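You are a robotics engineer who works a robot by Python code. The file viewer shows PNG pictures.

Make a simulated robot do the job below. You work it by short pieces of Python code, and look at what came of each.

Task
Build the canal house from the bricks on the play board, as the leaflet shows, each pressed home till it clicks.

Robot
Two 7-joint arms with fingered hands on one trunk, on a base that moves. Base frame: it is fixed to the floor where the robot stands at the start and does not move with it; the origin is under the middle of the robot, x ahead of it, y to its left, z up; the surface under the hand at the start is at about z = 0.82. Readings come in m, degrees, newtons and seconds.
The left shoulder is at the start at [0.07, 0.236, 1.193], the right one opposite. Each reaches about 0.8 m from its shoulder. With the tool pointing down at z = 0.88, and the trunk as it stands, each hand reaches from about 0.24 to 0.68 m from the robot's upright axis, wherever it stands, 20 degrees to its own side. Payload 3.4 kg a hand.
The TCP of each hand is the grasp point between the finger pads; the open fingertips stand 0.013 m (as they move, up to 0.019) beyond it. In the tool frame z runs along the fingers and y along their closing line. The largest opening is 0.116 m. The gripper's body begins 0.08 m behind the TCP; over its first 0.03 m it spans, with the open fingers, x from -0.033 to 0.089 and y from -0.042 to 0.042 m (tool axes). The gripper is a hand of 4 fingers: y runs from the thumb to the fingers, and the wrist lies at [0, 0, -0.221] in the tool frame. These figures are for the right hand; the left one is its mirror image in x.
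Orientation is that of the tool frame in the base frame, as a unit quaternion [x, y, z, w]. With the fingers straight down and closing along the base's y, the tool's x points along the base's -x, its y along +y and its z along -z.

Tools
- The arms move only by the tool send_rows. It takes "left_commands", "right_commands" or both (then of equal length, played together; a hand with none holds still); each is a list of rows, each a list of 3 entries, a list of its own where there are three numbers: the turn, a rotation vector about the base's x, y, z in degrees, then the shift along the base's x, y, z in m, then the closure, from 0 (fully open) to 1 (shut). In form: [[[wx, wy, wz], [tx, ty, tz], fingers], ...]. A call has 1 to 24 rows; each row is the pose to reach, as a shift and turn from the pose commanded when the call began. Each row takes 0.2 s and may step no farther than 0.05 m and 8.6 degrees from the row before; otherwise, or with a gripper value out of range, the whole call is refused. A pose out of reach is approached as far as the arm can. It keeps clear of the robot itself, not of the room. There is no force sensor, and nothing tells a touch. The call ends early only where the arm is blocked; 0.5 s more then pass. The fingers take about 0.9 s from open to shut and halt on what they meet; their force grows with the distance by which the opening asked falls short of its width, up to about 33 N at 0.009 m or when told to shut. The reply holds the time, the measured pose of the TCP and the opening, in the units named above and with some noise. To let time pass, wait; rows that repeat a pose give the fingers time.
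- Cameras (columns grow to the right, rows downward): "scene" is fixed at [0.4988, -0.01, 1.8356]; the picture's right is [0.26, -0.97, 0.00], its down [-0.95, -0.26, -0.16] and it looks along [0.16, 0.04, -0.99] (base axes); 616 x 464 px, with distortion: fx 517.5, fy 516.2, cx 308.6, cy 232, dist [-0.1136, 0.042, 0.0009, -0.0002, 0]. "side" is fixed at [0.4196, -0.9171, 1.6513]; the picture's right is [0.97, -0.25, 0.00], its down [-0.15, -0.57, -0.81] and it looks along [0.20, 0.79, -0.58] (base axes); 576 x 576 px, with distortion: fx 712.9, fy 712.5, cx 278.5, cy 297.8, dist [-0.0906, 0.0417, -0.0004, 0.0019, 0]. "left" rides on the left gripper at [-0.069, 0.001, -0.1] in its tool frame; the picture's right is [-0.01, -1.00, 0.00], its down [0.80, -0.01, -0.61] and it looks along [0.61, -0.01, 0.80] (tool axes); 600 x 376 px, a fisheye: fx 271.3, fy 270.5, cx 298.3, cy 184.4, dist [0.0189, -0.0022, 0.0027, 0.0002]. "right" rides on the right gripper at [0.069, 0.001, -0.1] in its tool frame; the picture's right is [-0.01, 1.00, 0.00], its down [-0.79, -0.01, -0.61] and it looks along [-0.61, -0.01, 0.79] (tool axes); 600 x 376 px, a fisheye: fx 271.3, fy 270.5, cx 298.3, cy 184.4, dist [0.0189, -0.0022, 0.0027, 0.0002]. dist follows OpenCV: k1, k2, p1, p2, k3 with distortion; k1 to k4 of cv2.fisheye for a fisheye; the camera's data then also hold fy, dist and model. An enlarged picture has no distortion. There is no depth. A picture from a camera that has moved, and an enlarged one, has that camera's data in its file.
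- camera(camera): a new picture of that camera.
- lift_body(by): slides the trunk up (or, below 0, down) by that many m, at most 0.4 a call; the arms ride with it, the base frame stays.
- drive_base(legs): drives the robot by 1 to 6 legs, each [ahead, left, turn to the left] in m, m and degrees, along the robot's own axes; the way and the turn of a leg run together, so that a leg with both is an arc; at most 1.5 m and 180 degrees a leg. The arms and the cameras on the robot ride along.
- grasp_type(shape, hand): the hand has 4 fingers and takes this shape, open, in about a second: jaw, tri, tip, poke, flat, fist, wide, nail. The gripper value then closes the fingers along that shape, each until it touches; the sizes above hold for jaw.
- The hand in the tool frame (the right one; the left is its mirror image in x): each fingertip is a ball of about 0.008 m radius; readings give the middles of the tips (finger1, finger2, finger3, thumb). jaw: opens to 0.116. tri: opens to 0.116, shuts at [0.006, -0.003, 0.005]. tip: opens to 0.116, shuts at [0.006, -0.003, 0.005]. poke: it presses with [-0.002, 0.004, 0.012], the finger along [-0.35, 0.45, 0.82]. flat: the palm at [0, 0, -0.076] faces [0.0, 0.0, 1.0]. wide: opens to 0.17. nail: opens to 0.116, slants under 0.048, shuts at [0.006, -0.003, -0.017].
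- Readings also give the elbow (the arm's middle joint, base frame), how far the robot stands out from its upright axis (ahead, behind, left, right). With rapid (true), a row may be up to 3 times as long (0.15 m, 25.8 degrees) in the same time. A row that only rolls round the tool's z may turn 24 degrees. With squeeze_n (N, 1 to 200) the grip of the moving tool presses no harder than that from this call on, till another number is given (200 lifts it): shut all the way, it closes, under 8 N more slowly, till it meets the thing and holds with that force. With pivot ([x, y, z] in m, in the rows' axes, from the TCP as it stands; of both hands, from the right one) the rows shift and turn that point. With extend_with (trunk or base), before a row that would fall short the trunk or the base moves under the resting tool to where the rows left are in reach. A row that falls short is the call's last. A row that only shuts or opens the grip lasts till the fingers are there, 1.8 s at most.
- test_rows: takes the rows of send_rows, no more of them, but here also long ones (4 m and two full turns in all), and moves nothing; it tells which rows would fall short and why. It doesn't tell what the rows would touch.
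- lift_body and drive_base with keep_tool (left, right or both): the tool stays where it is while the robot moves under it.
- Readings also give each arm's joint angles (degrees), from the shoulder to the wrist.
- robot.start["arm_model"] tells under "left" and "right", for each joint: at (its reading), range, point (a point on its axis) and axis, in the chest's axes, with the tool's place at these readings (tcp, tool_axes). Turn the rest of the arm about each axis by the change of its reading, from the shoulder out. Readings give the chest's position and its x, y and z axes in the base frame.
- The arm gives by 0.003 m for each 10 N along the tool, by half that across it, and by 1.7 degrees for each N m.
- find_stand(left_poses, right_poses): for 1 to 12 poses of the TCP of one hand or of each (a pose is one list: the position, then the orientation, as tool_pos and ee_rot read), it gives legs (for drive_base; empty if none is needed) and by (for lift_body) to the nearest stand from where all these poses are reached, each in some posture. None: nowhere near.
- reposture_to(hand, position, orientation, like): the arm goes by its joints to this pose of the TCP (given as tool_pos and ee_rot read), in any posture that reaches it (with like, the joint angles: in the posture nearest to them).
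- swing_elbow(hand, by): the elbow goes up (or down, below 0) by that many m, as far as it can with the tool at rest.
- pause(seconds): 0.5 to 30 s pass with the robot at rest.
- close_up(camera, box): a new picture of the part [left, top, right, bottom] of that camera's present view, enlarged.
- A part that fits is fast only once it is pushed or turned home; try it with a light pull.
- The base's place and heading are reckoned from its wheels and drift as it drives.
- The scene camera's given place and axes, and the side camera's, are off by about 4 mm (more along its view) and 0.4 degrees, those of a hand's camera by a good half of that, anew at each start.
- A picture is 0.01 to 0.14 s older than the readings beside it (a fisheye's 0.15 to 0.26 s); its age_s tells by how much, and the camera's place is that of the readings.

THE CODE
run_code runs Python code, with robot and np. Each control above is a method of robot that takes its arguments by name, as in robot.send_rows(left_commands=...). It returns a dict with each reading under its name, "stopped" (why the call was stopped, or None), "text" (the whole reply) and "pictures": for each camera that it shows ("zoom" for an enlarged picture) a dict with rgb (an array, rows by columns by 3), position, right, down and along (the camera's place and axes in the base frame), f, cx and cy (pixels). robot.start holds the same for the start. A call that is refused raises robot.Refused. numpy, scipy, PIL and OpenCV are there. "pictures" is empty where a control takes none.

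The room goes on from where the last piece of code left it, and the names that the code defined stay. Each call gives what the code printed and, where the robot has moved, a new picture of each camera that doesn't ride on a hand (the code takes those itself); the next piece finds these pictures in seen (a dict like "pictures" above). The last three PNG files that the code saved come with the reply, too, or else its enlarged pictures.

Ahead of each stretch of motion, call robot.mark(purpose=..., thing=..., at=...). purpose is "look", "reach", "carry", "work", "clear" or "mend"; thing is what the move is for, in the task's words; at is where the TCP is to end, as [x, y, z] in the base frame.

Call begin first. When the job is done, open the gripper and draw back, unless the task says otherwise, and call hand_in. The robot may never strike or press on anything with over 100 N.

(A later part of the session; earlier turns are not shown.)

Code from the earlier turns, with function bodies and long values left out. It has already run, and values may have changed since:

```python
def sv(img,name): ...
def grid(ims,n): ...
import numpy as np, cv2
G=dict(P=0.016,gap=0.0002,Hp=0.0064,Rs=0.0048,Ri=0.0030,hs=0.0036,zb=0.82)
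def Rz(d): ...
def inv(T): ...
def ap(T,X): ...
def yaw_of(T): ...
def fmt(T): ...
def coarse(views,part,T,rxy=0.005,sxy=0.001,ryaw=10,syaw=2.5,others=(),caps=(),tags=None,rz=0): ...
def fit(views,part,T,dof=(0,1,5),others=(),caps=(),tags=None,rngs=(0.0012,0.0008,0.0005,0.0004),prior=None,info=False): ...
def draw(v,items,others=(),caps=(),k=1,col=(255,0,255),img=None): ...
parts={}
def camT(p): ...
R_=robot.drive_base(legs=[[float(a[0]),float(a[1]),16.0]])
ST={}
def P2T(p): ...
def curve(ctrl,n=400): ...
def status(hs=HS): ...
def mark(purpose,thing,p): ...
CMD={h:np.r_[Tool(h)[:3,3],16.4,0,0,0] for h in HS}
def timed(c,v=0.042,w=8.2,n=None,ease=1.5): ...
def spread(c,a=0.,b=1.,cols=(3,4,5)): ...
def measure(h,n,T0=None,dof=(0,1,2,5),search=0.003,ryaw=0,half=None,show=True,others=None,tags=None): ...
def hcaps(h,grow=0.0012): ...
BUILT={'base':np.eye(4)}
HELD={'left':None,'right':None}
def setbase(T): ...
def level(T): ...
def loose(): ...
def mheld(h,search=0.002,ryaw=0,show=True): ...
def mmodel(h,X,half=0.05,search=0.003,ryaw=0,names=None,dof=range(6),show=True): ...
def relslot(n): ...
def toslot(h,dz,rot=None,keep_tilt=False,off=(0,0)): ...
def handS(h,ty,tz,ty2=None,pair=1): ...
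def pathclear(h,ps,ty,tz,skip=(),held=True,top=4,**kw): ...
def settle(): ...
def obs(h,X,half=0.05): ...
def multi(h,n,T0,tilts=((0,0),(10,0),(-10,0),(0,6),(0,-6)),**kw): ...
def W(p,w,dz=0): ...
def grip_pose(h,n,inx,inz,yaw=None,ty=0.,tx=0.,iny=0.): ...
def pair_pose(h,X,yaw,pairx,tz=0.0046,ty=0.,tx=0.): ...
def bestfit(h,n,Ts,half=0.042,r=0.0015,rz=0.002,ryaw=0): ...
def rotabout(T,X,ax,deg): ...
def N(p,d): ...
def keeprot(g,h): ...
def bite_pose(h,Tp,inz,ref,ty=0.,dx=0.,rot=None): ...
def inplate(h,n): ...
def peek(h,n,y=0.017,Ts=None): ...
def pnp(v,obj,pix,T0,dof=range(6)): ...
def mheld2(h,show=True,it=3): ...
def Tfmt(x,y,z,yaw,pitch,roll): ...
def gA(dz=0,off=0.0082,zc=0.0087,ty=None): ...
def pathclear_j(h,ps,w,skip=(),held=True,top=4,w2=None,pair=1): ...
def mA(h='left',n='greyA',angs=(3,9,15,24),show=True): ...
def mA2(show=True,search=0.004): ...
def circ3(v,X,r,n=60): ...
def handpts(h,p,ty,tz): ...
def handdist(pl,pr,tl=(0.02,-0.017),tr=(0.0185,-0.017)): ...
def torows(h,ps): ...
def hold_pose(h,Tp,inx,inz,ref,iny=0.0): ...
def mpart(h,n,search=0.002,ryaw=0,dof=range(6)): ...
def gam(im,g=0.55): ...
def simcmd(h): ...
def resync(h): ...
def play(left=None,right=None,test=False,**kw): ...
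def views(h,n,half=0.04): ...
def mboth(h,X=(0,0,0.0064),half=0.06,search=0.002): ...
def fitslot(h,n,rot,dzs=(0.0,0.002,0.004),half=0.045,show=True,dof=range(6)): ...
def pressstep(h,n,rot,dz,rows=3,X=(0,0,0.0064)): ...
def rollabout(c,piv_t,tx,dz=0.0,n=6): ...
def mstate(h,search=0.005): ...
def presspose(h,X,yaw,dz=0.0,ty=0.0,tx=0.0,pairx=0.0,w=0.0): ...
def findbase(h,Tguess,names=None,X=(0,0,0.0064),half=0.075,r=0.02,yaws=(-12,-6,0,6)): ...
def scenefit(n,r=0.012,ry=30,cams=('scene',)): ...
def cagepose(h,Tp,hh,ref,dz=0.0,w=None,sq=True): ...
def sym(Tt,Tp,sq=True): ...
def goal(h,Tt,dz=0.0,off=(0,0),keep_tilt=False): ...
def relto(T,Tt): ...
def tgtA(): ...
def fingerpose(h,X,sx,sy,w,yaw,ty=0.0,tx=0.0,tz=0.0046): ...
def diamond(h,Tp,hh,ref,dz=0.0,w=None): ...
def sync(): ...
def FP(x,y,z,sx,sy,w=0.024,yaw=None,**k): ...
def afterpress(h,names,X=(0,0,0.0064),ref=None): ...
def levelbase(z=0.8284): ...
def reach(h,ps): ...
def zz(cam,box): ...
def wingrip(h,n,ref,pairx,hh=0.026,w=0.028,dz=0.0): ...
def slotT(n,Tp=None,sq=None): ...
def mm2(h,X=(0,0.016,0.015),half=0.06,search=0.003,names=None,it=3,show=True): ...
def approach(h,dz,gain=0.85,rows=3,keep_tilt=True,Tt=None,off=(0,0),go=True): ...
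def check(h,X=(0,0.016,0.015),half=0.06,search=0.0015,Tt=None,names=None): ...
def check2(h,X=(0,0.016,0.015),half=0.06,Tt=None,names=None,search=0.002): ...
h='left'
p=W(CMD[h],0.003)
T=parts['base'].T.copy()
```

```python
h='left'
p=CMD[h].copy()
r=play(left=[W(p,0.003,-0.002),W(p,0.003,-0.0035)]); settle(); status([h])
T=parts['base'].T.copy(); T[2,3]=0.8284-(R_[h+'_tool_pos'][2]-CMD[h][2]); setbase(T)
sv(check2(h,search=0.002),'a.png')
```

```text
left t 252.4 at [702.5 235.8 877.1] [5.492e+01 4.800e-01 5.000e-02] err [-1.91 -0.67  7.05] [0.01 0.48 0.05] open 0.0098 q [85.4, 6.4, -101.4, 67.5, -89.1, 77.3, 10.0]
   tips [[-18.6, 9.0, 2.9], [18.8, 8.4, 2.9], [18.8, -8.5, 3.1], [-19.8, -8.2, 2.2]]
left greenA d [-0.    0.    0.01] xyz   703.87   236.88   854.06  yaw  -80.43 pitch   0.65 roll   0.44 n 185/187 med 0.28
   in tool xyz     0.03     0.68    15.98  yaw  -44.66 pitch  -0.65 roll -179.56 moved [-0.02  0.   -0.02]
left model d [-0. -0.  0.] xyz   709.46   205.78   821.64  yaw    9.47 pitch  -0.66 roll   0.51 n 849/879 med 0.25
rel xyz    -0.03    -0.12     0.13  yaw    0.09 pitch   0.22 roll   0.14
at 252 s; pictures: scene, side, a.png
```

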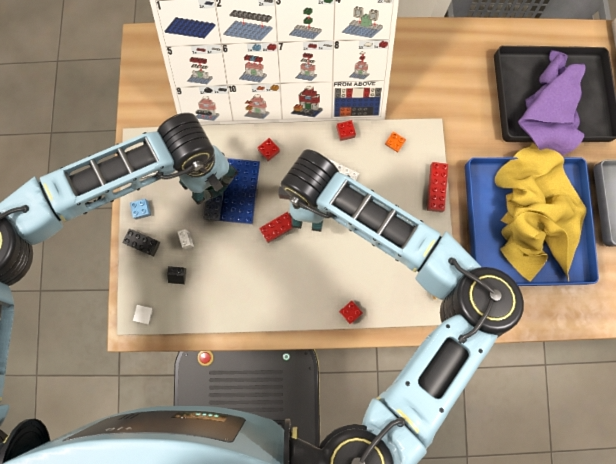

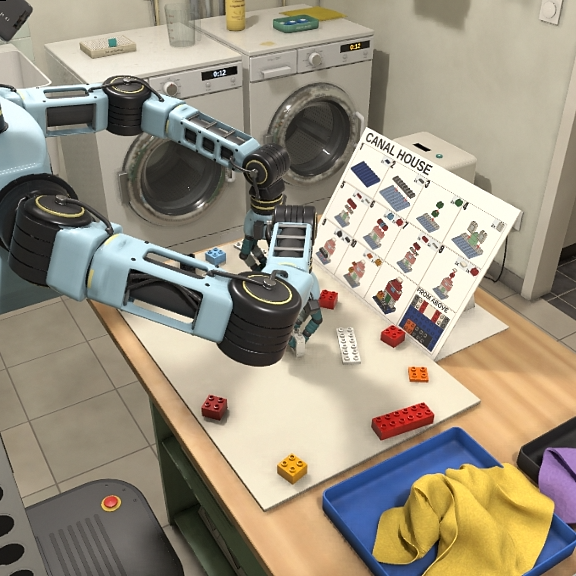

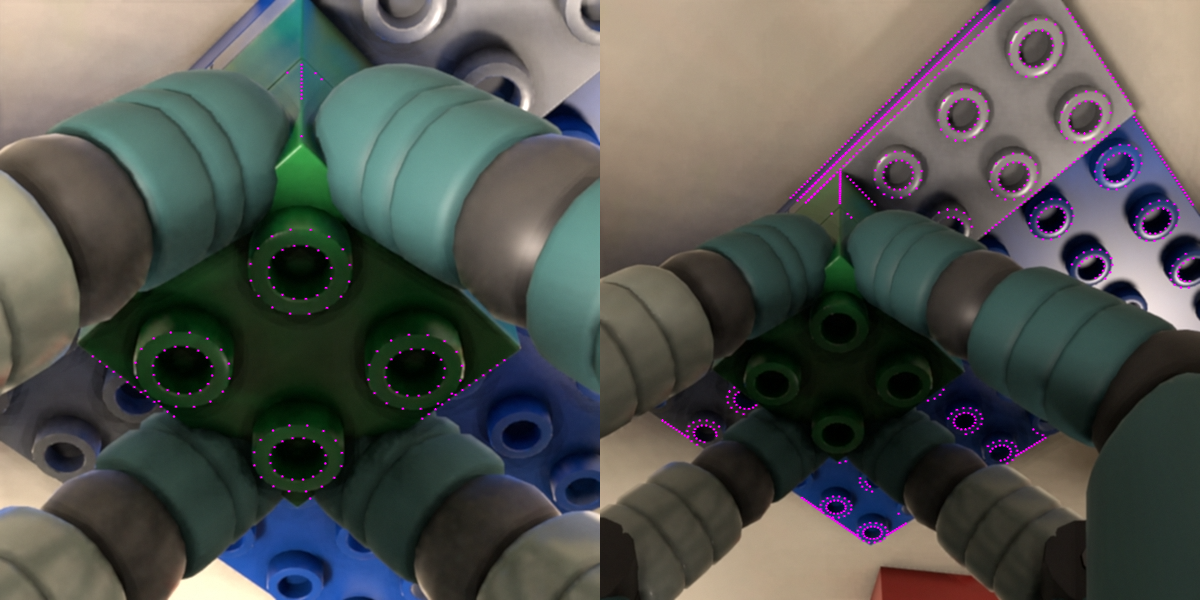

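```python
h='left'
def built(n,h=None):
    Tt=slotT(n); BUILT[n]=inv(parts['base'].T)@Tt
    if h: HELD[h]=None
built('greenA','left'); dz=levelbase(); print(dz, np.round(BUILT['greenA'],3))
def release_rows(h,up,w,ws=(0.012,0.020)):
    c=CMD[h]; w0=(1-c[6])*0.116
    return np.array([W(c,w0,up*0.6),W(c,ws[0],up),W(c,ws[1],up),W(c,w,up)])
rel=release_rows(h,0.0065,0.026)
gL=wingrip('left','winA',35,0.019,hh=0.019); hL=W(gL,0.028,0.033)
c0=rel[-1]; m1=W(c0,0.026,0.032); m2=hL.copy(); m2[2]=m1[2]
pl=timed(spread(curve([c0,m1,m1*0.8+m2*0.2,m2,hL]),0.25,0.9,cols=(3,6)),v=0.036)
print(len(pl),gL.round(4),pathclear_j(h,pl,0.026),pathclear_j(h,gL,0.028))
mark('clear','upper green brick',m1)
r=play(left=np.vstack([rel,pl[:2]]),squeeze_n=8) if False else None
```

```text
0.006756080929188002 [[-0.     1.     0.     0.   ]
 [-1.    -0.     0.     0.032]
 [-0.     0.     1.     0.032]
 [ 0.     0.     0.     1.   ]]
6 [ 0.6029  0.2712  0.852  34.5963  0.      0.      0.7586] {'greenA': 4.5, 'winA': 11.4, 'greenB': 16.3, 'greyA': 29.6} {'winA': 6.3, 'board': 9.5, 'greyB': 15.3, 'base': 17.9}
at 252 s; pictures: none, as the robot has not moved
```

```python
mark('clear','upper green brick',rel[-1])
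r=play(left=rel,squeeze_n=8)
mark('reach','window',hL)
r=play(left=pl); settle(); status([h])
TA=mpart('left','winA',search=0.004,ryaw=3,dof=(0,1,2,5))
sv(ST['img','winA'],'a.png')
```

```text
left t 256.8 at [602.8 273.7 885.4] [34.44  0.17  0.07] err [-0.06  2.48  0.41] [-0.16  0.17  0.07] open 0.0289 q [89.0, 26.9, -104.7, 103.2, -94.5, 75.5, 5.1]
   tips [[-18.7, 21.0, 3.7], [19.0, 22.8, 3.7], [18.8, -22.0, 5.5], [-17.2, -22.3, 4.2]]
left winA d [-0.06 -0.02 -0.12] xyz   587.50   257.21   830.37  yaw -145.14 pitch   0.00 roll   0.00 n 190/200 med 0.43
   in tool xyz    20.58    -2.75    54.63  yaw   -0.26 pitch   0.00 roll 180.00
   tips in part [[-39.4, -23.6, 50.9], [-1.7, -25.5, 50.9], [-1.7, 19.3, 49.1], [-37.7, 19.7, 50.4]]
at 257 s; pictures: scene, side, a.png
```

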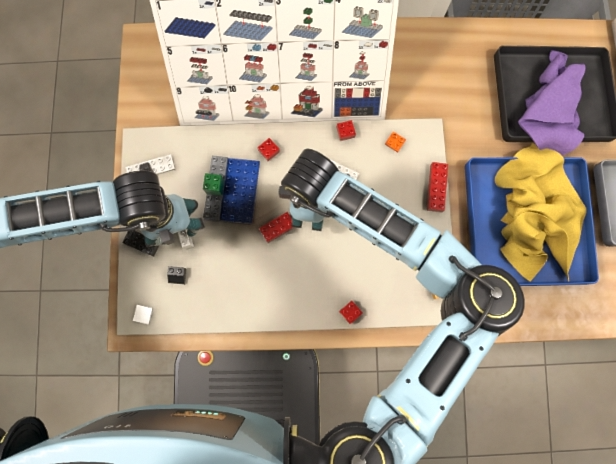

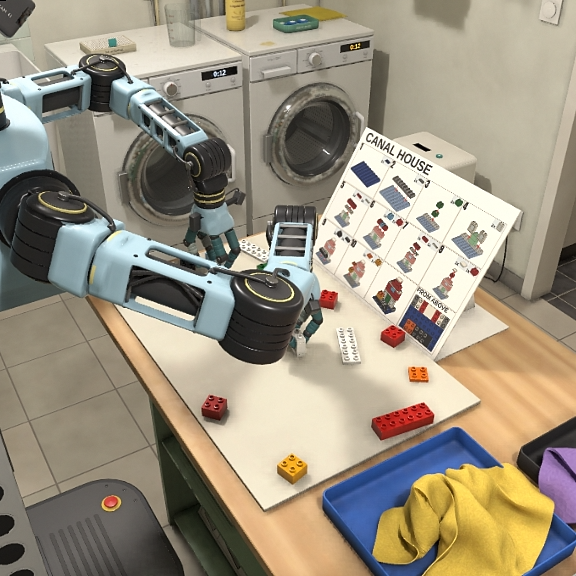

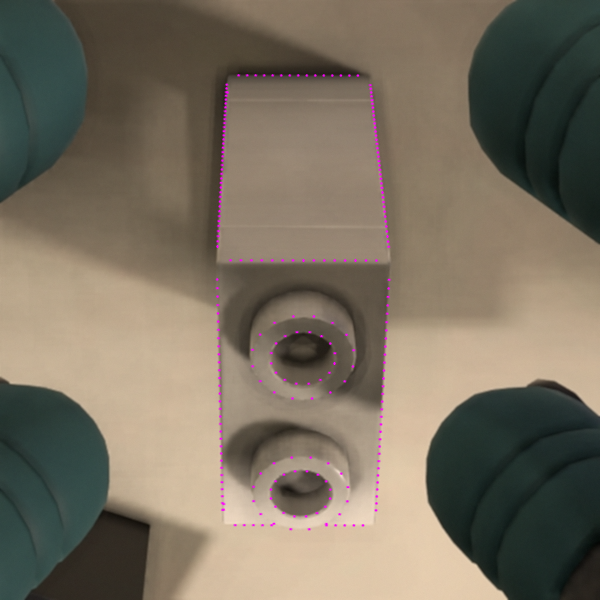

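```python
for z in(0.827,0.8285,0.830):
    T0=parts['winA'].T.copy(); dzz=z-T0[2,3]; T0[2,3]=z
    T=coarse([ST['view','winA']],parts['winA'],T0,rxy=0.003,sxy=0.0005,rz=0,ryaw=0,syaw=1,others=[],caps=hcaps('left'))
    for i in range(2): T=measure('left','winA',T,dof=(0,1,2,5),search=0,show=(i==1))
    if z==0.8285: Tb=T; im=ST['img','winA']
sv(im,'a.png')
```

```text
left winA d [-0.05 -0.   -0.09] xyz   587.51   257.22   830.37  yaw -145.14 pitch   0.00 roll   0.00 n 185/200 med 0.41
left winA d [-0.05  0.03 -0.11] xyz   587.52   257.23   830.38  yaw -145.15 pitch   0.00 roll   0.00 n 186/200 med 0.41
left winA d [-0.04 -0.02 -0.1 ] xyz   587.51   257.22   830.37  yaw -145.14 pitch   0.00 roll   0.00 n 185/200 med 0.42
at 257 s; pictures: a.png
```

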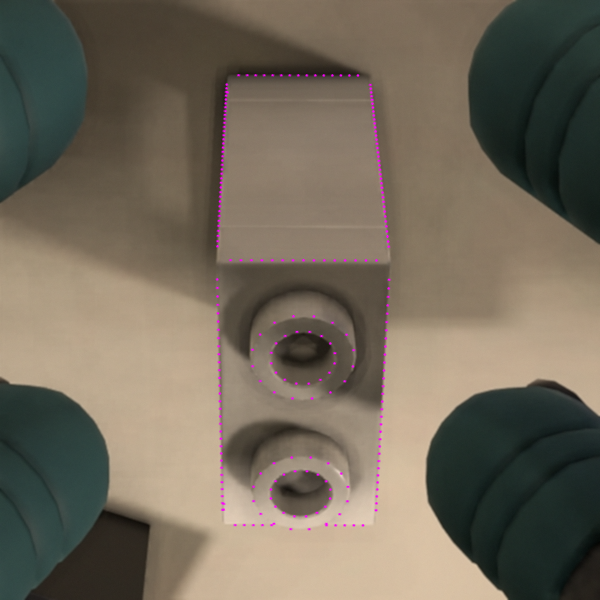

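```python
h='left'; T=parts['winA'].T; C=ap(P2T(CMD[h]),[0.0211,-0.0025,0]); 
gL=W(pair_pose(h,np.r_[C[:2],0.8288+0.0185],yaw_of(T)+180,0.019),0.028); print(gL.round(4))
mL=CMD[h].copy(); mL[:2]=gL[:2]; mL[2]-=0.008
pl=np.vstack([timed(curve([CMD[h],mL,gL]),n=4)]+[W(gL,w) for w in(0.018,0.010,0.005,0.001)])
mark('reach','window',gL)
r=play(left=pl,squeeze_n=8); settle(); status([h])
TA=mpart('left','winA',search=0.003,ryaw=3)
sv(ST['img','winA'],'a.png')
```

```text
[ 0.6025  0.268   0.8519 34.8557  0.      0.      0.7586]
left t 265.5 at [600.4 268.  851.7] [35.08  0.25  0.16] err [-2.16 -0.02 -0.19] [0.23 0.25 0.16] open 0.007 q [85.6, 25.0, -106.7, 100.9, -97.7, 72.7, 6.2]
   tips [[-19.4, 4.7, 2.4], [18.9, 7.5, 2.7], [19.1, -7.1, 3.1], [-18.1, -7.7, 3.1]]
left winA d [-0.    0.05 -0.02] xyz   588.64   258.63   830.86  yaw -145.36 pitch  -0.14 roll  -0.01 n 173/180 med 0.30
   in tool xyz    16.75     0.26    21.04  yaw    0.21 pitch   0.14 roll 179.99
   tips in part [[-36.1, -4.6, 18.7], [2.2, -7.2, 18.3], [2.4, 7.4, 17.9], [-34.8, 7.8, 18.0]]
at 266 s; pictures: scene, side, a.png
```

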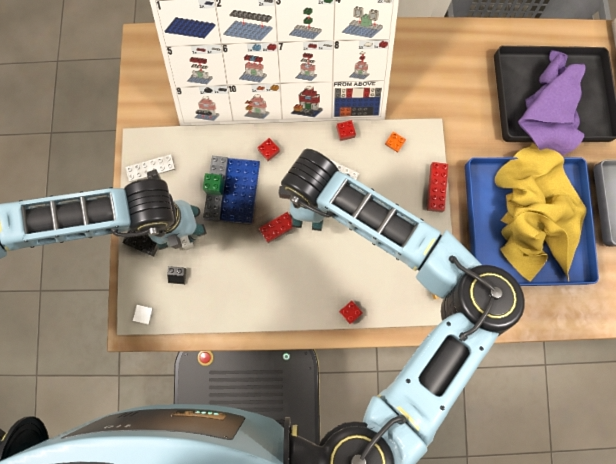

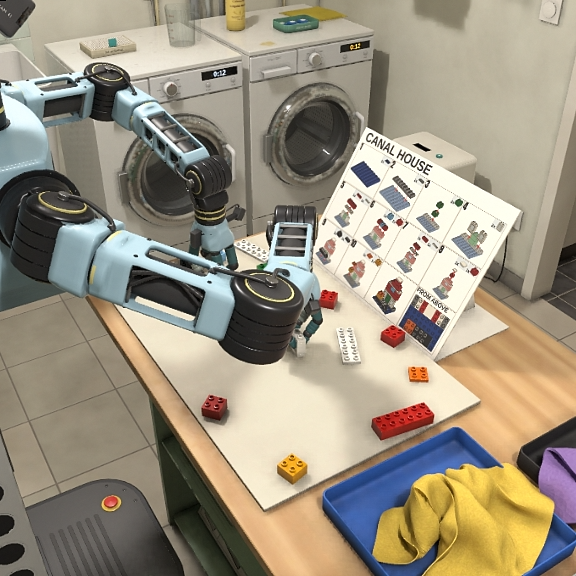

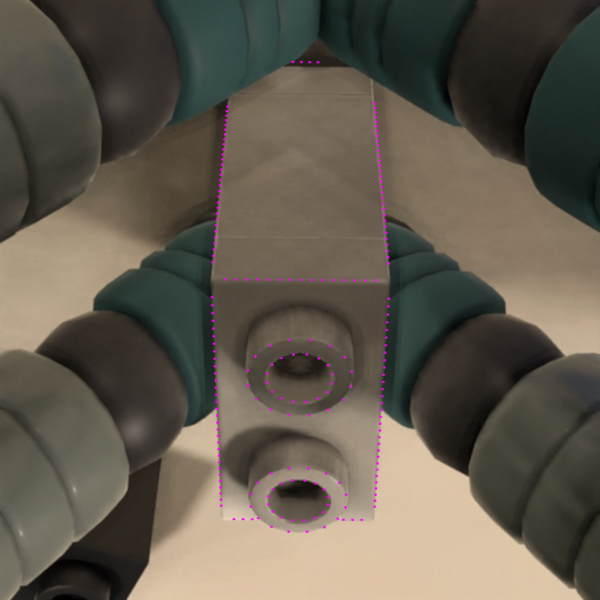

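```python
h='left'; HELD[h]=('winA',inv(P2T(CMD[h]))@parts['winA'].T)
Tt=slotT('winA'); g=goal(h,Tt,0.012,off=(0.005,0),keep_tilt=True); print(fmt(Tt),g.round(4))
c0=CMD[h]; zt=g[2]+0.045
m1=c0.copy(); m1[2]=zt; m2=g.copy(); m2[2]=zt+0.005; m2[:2]+=0.008*np.array([np.cos(0.17),np.sin(0.17)])
pl=timed(spread(curve([c0,m1,(m1+m2)/2+[0,0,0.004,0,0,0,0],m2,m2*0.5+g*0.5,g]),0.15,0.7,cols=(3,)),v=0.036)
print(len(pl),pathclear_j(h,pl,0.0),[round(handdist(a,CMD['right'],(0.012,0.005),(0.012,0.005))) for a in pl]); print(pl[:,:4].round(3))
print(play(left=pl,test=True)[:200])
```

```text
xyz   737.08   234.72   841.20  yaw -170.53 pitch   0.00 roll   0.00 [0.7586 0.2381 0.8742 9.6828 0.     0.     0.9914]
9 {'greenA': 5.6, 'greenB': 5.6, 'greyA': 7.6, 'board': 13.3} [123, 122, 116, 104, 95, 90, 88, 79, 77]
[[ 0.603  0.268  0.864 34.856]
 [ 0.609  0.267  0.895 33.911]
 [ 0.631  0.263  0.92  27.899]
 [ 0.664  0.257  0.924 21.888]
 [ 0.697  0.252  0.925 15.876]
 [ 0.73   0.246  0.925  9.865]
 [ 0.763  0.24   0.917  9.683]
 [ 0.76   0.238  0.886  9.683]
 [ 0.759  0.238  0.874  9.683]]
every row is in reach
left fingertips at the last pose, as now bent (base frame): [[0.775, 0.246, 0.872], [0.737, 0.242, 0.871], [0.74, 0.228, 0.871], [0.776, 0.233, 0.871]]
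at 269 s; pictures: scene, side
```

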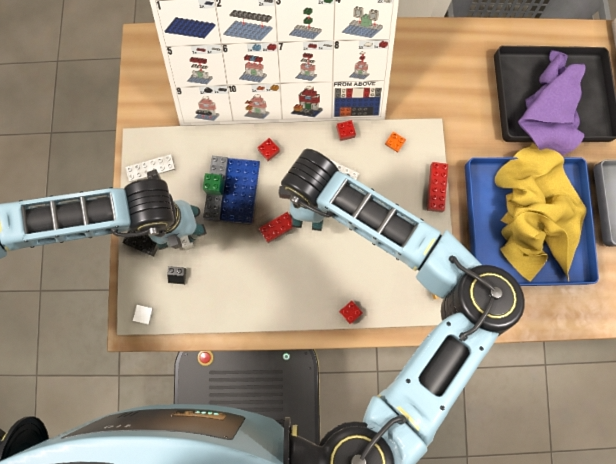

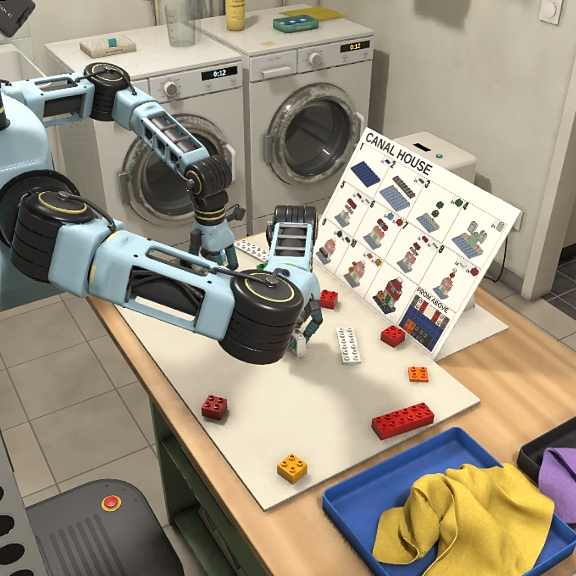

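```python
m3=m2.copy(); m3[2]=zt-0.002
pa=timed(spread(curve([c0,m1,(m1+m2)/2+[0,0,0.004,0,0,0,0],m2+[0,0,0.003,0,0,0,0],m3]),0.15,0.8,cols=(3,)),v=0.038,ease=1.5)
pb=timed(curve([m3,m3*0.4+g*0.6+[0.002,0,0,0,0,0,0],g]),n=4,ease=1.0)
pl=np.vstack([pa,pb]); print(pl[:,:4].round(3),pathclear_j(h,pl,0.0))
mark('carry','window',g)
r=play(left=pl); settle(); status([h])
sv(check2(h,X=(0.03,0.01,0.015),half=0.065,search=0.002),'a.png')
```

```text
[[ 0.603  0.268  0.864 34.856]
 [ 0.609  0.267  0.895 33.02 ]
 [ 0.63   0.263  0.919 27.152]
 [ 0.662  0.258  0.924 21.283]
 [ 0.695  0.252  0.926 15.415]
 [ 0.727  0.246  0.927  9.683]
 [ 0.758  0.241  0.924  9.683]
 [ 0.766  0.239  0.917  9.683]
 [ 0.766  0.239  0.91   9.683]
 [ 0.763  0.239  0.895  9.683]
 [ 0.76   0.238  0.881  9.683]
 [ 0.759  0.238  0.874  9.683]] {'greenA': 5.6, 'greenB': 5.6, 'greyA': 7.6, 'board': 13.1}
left t 272.4 at [756.6 237.6 872.1] [ 9.81  0.3  -0.09] err [-2.01 -0.5  -2.18] [ 0.12  0.3  -0.09] open 0.007 q [82.2, -6.2, -99.7, 40.6, -88.1, 78.3, -49.3]
   tips [[-19.4, 4.7, 2.4], [18.9, 7.5, 2.7], [19.1, -7.1, 3.1], [-18.1, -7.7, 3.1]]
left winA d [ 0.02 -0.01  0.05] xyz   742.51   235.54   853.67  yaw -170.48 pitch  -0.21 roll   0.02 n 175/178 med 0.33
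   in tool xyz    16.25     0.17    20.57  yaw    0.17 pitch   0.21 roll -179.98 moved [-0.05 -0.04 -0.11]
left model d [ 0.01  0.   -0.  ] xyz   710.00   206.01   830.04  yaw    9.36 pitch  -0.59 roll   0.25 n 665/685 med 0.32
rel xyz     5.13    -0.05    10.34  yaw    0.15 pitch   0.81 roll  -0.28
at 278 s; pictures: scene, side, a.png
```

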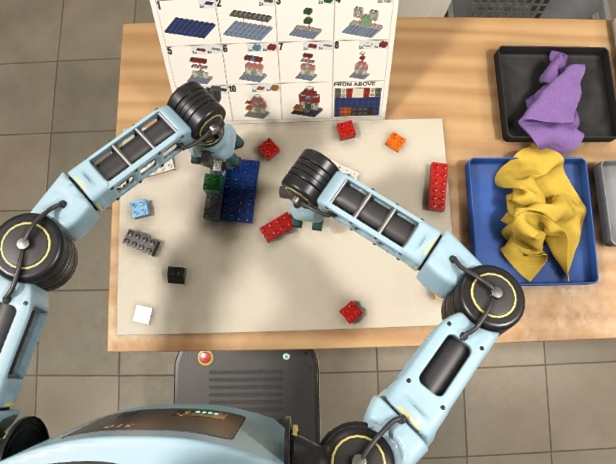

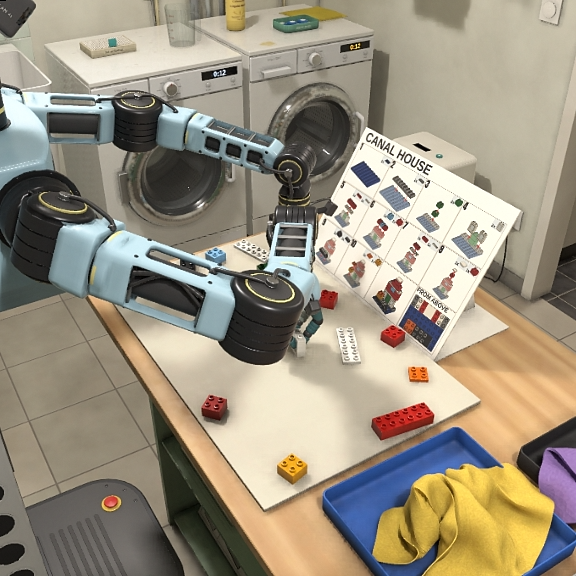

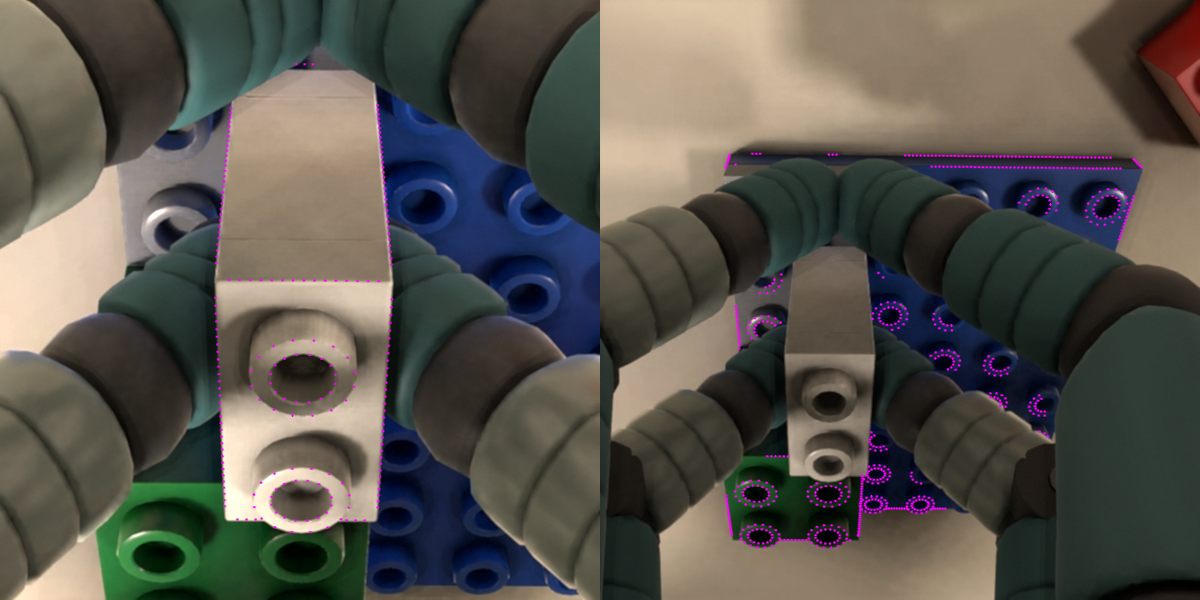

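```python
def refit(h,n,grow=-0.001,dof=range(6),it=3,rngs=(0.0012,0.0008,0.0005,0.0004)):
    v=ST['view',n]; T=parts[n].T; caps=hcaps(h,grow)
    for i in range(it): T,st,ms=fit([v],parts[n],T,dof=dof,others=[],caps=caps,info=True,rngs=rngs)
    print(n,fmt(T),st,'rel',fmt(relto(T,slotT(n)))); return T,draw(v,[(parts[n],T)],[],caps)
T1,i1=refit('left','winA',grow=-0.002)
T0=parts['winA'].T.copy(); v=ST['view','winA']; ray=ap(T0,[0,0,0.03])-camT(v)[:3,3] if False else None
print(type(v),[k for k in dir(v) if not k.startswith('__')])
sv(cv2.resize(i1,None,fx=2,fy=2,interpolation=cv2.INTER_CUBIC),'a.png')
```

```text
winA xyz   742.50   235.55   853.67  yaw -170.50 pitch  -0.21 roll   0.01 {'n': 180, 'nvis': 196, 'med': 0.3423056161426743} rel xyz     5.12    -0.04    10.34  yaw    0.13 pitch   0.81 roll  -0.26
<class 'View'> ['T', 'Tn', 'cam', 'cx', 'cy', 'f', 'img', 'mask', 'onz', 'proj', 'ray', 'rgb', 'scale']
at 278 s; pictures: a.png
```

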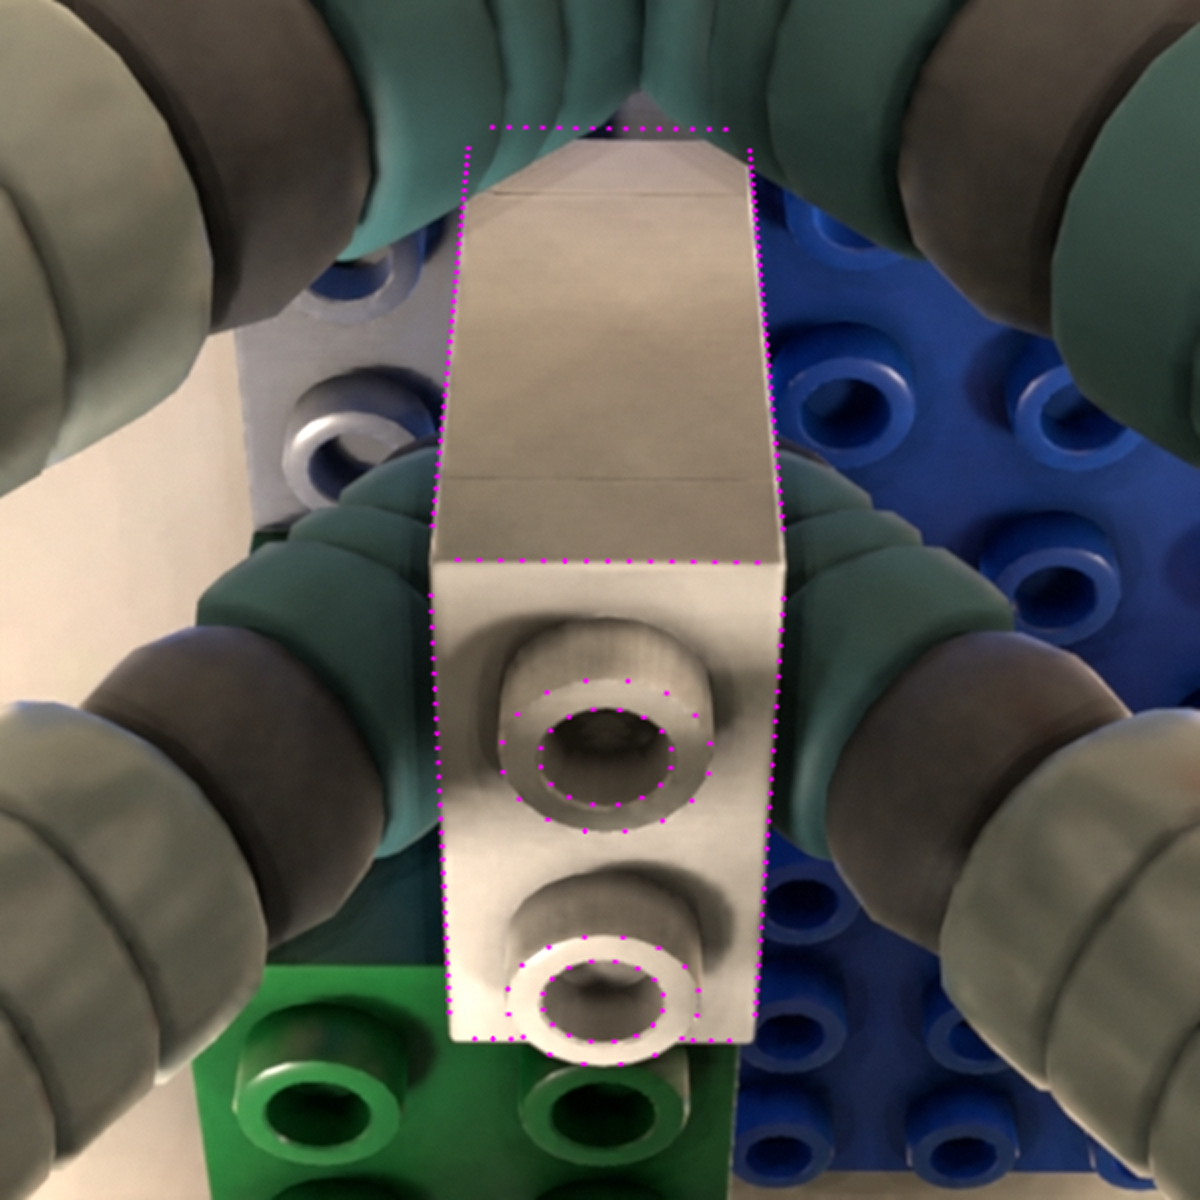

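```python
p=parts['winA']; L,Wd,Hh=p.dims(); v=ST['view','winA']
sg=[s for s in p.segs()] if callable(p.segs) else p.segs
obj=np.array([[-L/2,Wd/2,Hh],[-L/2,-Wd/2,Hh],[L/2,Wd/2,Hh],[L/2,-Wd/2,Hh],[-L/2,0,0]])
print(v.proj(ap(p.T,obj))*2+0.5)
print(G)
```

```text
[[ 785.71974934  562.10184629]
 [ 428.67562078  559.16068987]
 [ 753.24433185 1040.42663502]
 [ 450.18842674 1038.28409173]
 [ 608.82456488  127.85690241]]
{'P': np.float64(0.016), 'gap': np.float64(0.0006026588895318886), 'Hp': np.float64(0.0063093031464910776), 'Rs': np.float64(0.004599821343609124), 'Ri': np.float64(0.0028998107023829245), 'hs': np.float64(0.004153655162159036), 'zb': np.float64(0.8287), 'lip': np.float64(0.006756011008797303)}
at 278 s; pictures: none, as the robot has not moved
```

```python
pix=(np.array([[786,563],[431,561],[755,1042],[450,1040.5],[609,140]])-0.5)/2
obj2=np.vstack([obj,[[-0.008,0,Hh+G['hs']],[0.008,0,Hh+G['hs']]]])
print(v.proj(ap(p.T,obj2[-2:]))*2+0.5)
T2,res=pnp(v,obj,pix,p.T); print(res,fmt(relto(T2,slotT('winA'))), v.proj(ap(T2,obj2[-2:]))*2+0.5)
for zb in (0.004,0.005,0.0063): print(zb,(v.proj(ap(T2,np.array([[-L/2,0,zb],[-L/2,0,Hh-zb]])))*2+0.5)[:,1])
```

```text
[[ 605.48932662  757.52009299]
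 [ 602.64137731 1001.85444127]]
[-0.4  0.1  0.4 -0.3 -0.9  0.4  1.   0.2 -0.1 -0.4] xyz     3.95    -0.06     9.74  yaw    0.13 pitch   1.48 roll  -0.20 [[ 606.85546566  757.3000187 ]
 [ 603.79024827 1002.64577928]]
0.004 [174.78215512 506.09016818]
0.005 [183.94736266 492.67132557]
0.0063 [196.02875811 475.5150478 ]
at 278 s; pictures: none, as the robot has not moved
```

```python
h='left'; BIAS={'winA':inv(parts['winA'].T)@T2}
parts['winA'].T=T2; HELD[h]=('winA',inv(P2T(CMD[h]))@T2); H0=HELD[h][1].copy()
approach(h,0.0058,gain=0.9,off=(0.0002,0))
def checkwin(h,X=(0.03,0.01,0.015)):
    n=HELD[h][0]; sync(); parts[n].T=parts[n].T@inv(BIAS.get(n,np.eye(4))); HELD[h]=(n,inv(P2T(CMD[h]))@parts[n].T)
    img=check2(h,X=X,half=0.065,search=0.0015)
    parts[n].T=parts[n].T@BIAS.get(n,np.eye(4)); HELD[h]=(n,inv(P2T(CMD[h]))@parts[n].T); print('rel corrected',fmt(relto(parts[n].T,slotT(n)))); return img
sv(checkwin(h),'a.png')
```

```text
left t 282.5 at [754.6 236.3 869.3] [ 9.83  0.42 -0.15] err [-0.74 -1.28 -0.96] [ 0.28  0.42 -0.15] open 0.007 q [82.1, -5.4, -99.9, 42.4, -88.3, 78.0, -48.3]
   tips [[-19.4, 4.7, 2.4], [18.9, 7.5, 2.7], [19.1, -7.1, 3.1], [-18.1, -7.7, 3.1]]
left winA d [-0.02  0.03 -0.05] xyz   739.22   235.14   849.65  yaw -170.68 pitch  -0.20 roll  -0.01 n 176/178 med 0.30
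   in tool xyz    16.28     0.21    20.62  yaw    0.23 pitch   0.20 roll 179.99 moved [0.01 0.01 0.  ]
left model d [-0.    0.05 -0.01] xyz   709.73   206.40   828.80  yaw    9.20 pitch  -0.58 roll   0.27 n 692/722 med 0.33
rel xyz     1.91    -0.25     7.60  yaw    0.11 pitch   0.78 roll  -0.26
rel corrected xyz     0.73    -0.26     6.99  yaw    0.09 pitch   1.46 roll  -0.18
at 289 s; pictures: scene, side, a.png
```

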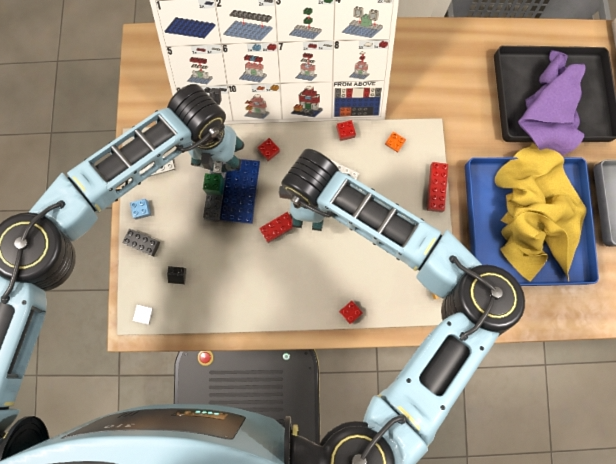

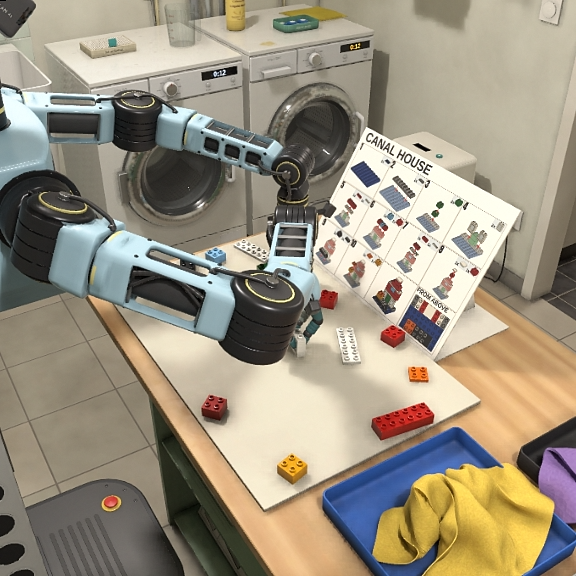

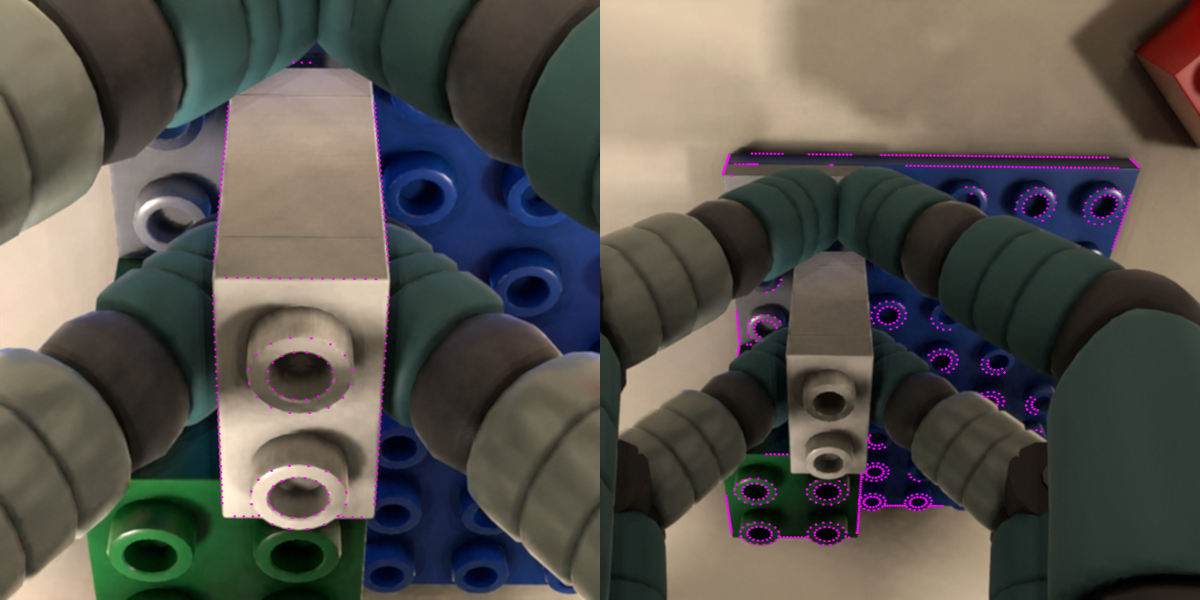

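```python
h='left'; approach(h,0.0015,gain=0.8,rows=2)
sv(checkwin(h),'a.png')
```

```text
left t 292.1 at [753.4 236.5 865.8] [ 9.27  0.43 -0.08] err [-1.34 -1.22  1.05] [-0.17  0.43 -0.08] open 0.007 q [81.7, -5.6, -100.1, 41.9, -88.4, 77.7, -49.0]
   tips [[-19.4, 4.7, 2.4], [18.9, 7.5, 2.7], [19.1, -7.1, 3.1], [-18.1, -7.7, 3.1]]
left winA d [ 0. -0. -0.] xyz   739.42   234.96   844.81  yaw -170.53 pitch   1.25 roll   0.86 n 174/178 med 0.30
   in tool xyz    15.58    -0.24    19.96  yaw   -0.03 pitch  -1.25 roll -179.14 moved [-0.1  -0.05 -0.09]
left model d [-0.01  0.02 -0.01] xyz   710.25   205.87   826.84  yaw    9.61 pitch  -0.69 roll   0.24 n 701/715 med 0.37
rel xyz     1.83    -0.11     4.67  yaw   -0.13 pitch  -0.56 roll  -1.10
rel corrected xyz     0.67    -0.12     4.04  yaw   -0.16 pitch   0.12 roll  -1.02
at 298 s; pictures: scene, side, a.png
```

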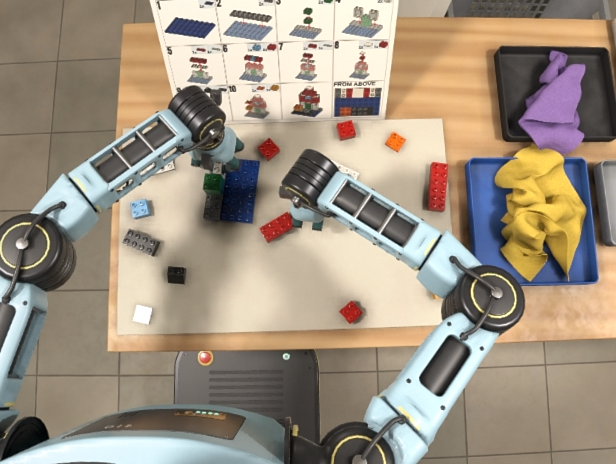

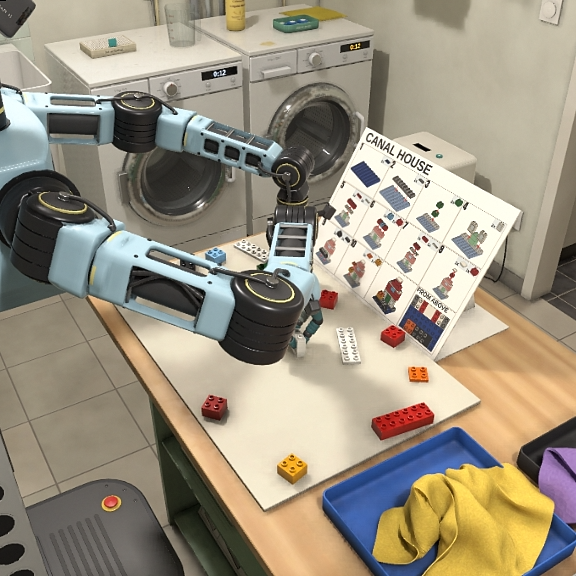

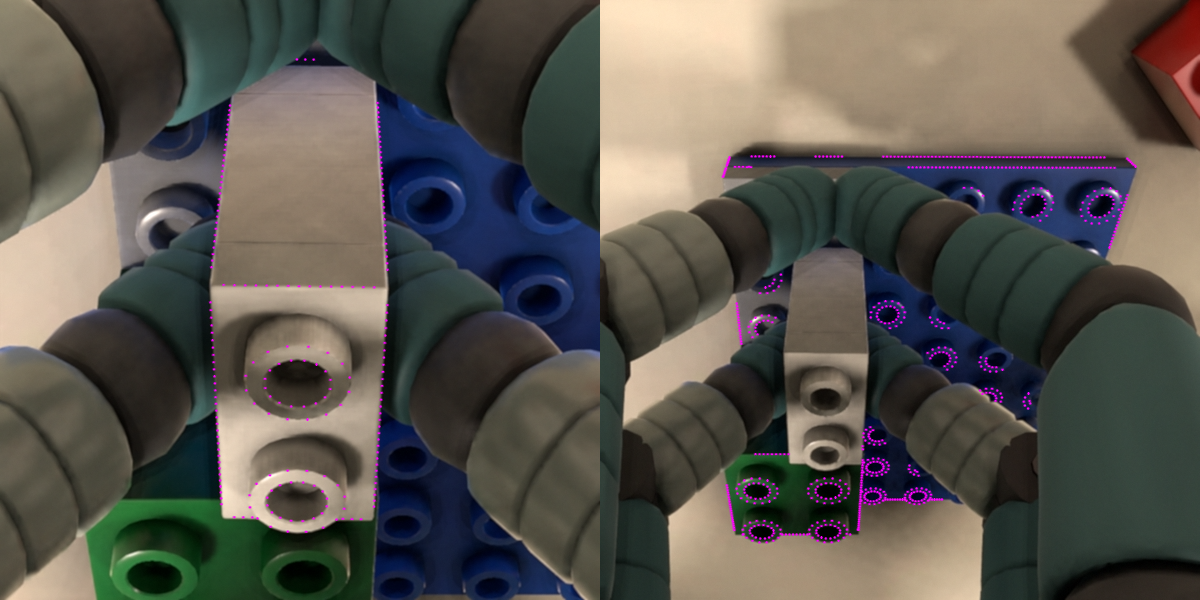

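```python
h='left'
def press(h,dz,rows=3,dxy=(0,0),**kw):
    c=CMD[h]; p=c.copy(); p[2]-=dz; p[:2]+=(Rz(yaw_of(parts['base'].T))@[dxy[0],dxy[1],0])[:2]
    r=play(**{h:np.array([c+(p-c)*(i+1)/rows for i in range(rows)])},**kw); settle(); status([h])
    T=parts['base'].T.copy(); T[2,3]=0.8284-(R_[h+'_tool_pos'][2]-CMD[h][2]); setbase(T)
mark('work','window',W(CMD[h],0.001,-0.006))
press(h,0.006,dxy=(-0.0003,0),squeeze_n=14)
sv(checkwin(h),'a.png')
```

```text
left t 300.0 at [754.  235.2 861.6] [ 9.35  0.55 -0.23] err [-0.49 -2.55  2.79] [-0.1   0.55 -0.23] open 0.0067 q [81.2, -6.0, -100.2, 41.1, -88.5, 77.4, -49.4]
   tips [[-18.8, 3.7, 2.3], [18.4, 6.1, 2.9], [19.4, -4.9, 3.1], [-18.1, -7.1, 2.4]]
left winA d [-0.  0.  0.] xyz   739.24   235.50   839.68  yaw -170.51 pitch   1.68 roll  -0.30 n 174/176 med 0.30
   in tool xyz    15.37     0.33    19.09  yaw   -0.05 pitch  -1.68 roll 179.70 moved [0.04 0.02 0.07]
left model d [-0.04 -0.02 -0.05] xyz   710.19   206.26   824.81  yaw    9.70 pitch  -0.78 roll   0.16 n 679/701 med 0.35
rel xyz     1.76    -0.04     1.54  yaw   -0.20 pitch  -0.89 roll   0.14
rel corrected xyz     0.60    -0.03     0.90  yaw   -0.22 pitch  -0.22 roll   0.22
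at 305 s; pictures: scene, side, a.png
```

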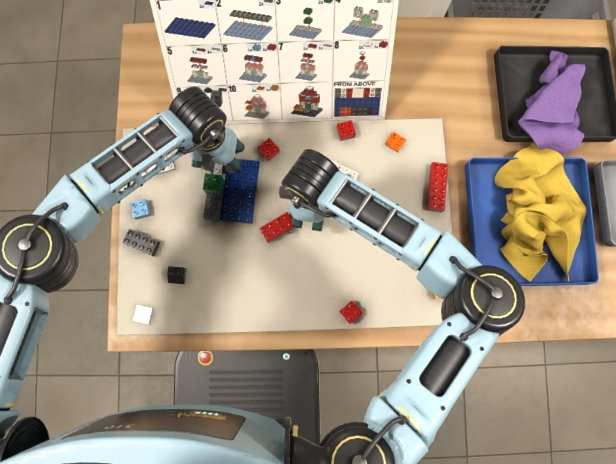

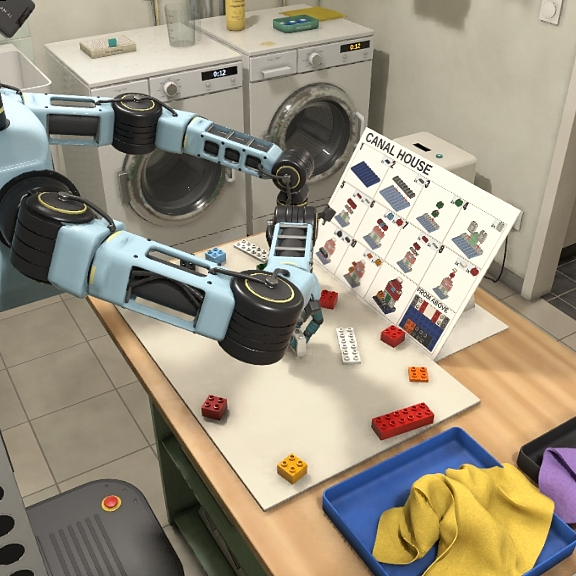

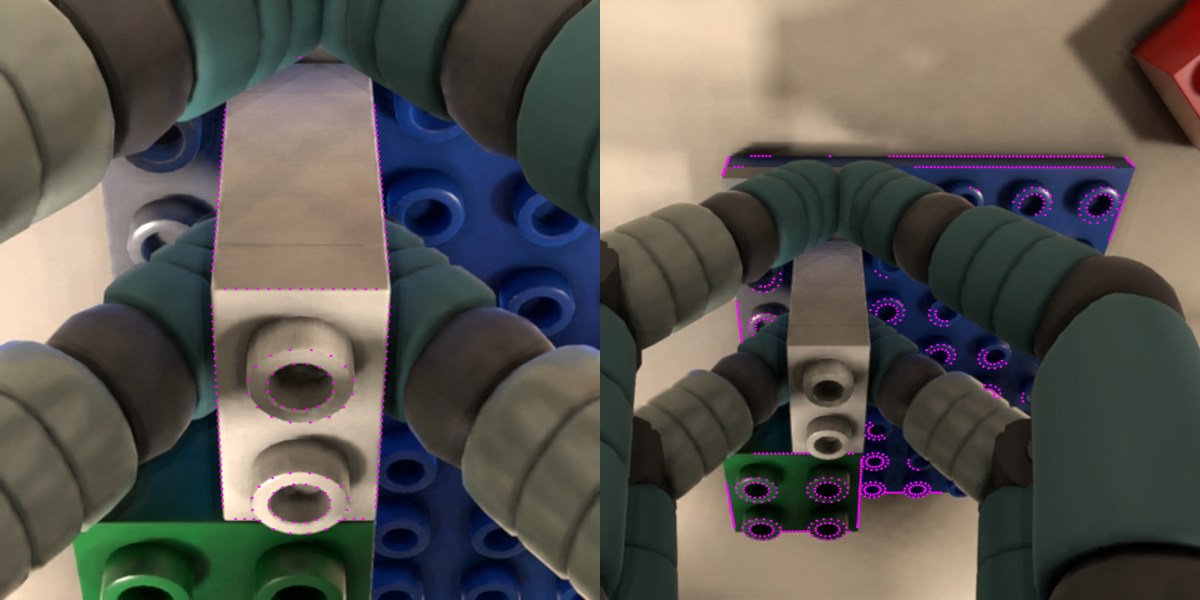

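```python
h='left'; press(h,0.0028,rows=2)
sv(checkwin(h),'a.png')
```

```text
left t 308.8 at [752.9 235.1 861.7] [ 9.39  0.46 -0.09] err [-1.56 -2.63  5.68] [-0.06  0.46 -0.09] open 0.0063 q [80.9, -6.6, -100.2, 39.9, -88.5, 77.4, -49.8]
   tips [[-18.8, 3.7, 2.3], [18.4, 6.1, 2.9], [18.9, -6.5, 2.3], [-18.1, -7.1, 2.4]]
left winA d [0.01 0.01 0.01] xyz   739.01   235.56   837.71  yaw -170.52 pitch   1.50 roll  -0.28 n 176/177 med 0.28
   in tool xyz    15.59     0.43    18.26  yaw   -0.03 pitch  -1.50 roll 179.72 moved [-0.05 -0.05 -0.1 ]
left model d [-0.    0.01  0.  ] xyz   709.86   206.39   822.89  yaw    9.58 pitch  -0.65 roll   0.12 n 682/702 med 0.34
rel xyz     1.77    -0.06     1.59  yaw   -0.10 pitch  -0.84 roll   0.16
rel corrected xyz     0.60    -0.06     0.95  yaw   -0.11 pitch  -0.17 roll   0.24
at 315 s; pictures: scene, side, a.png
```

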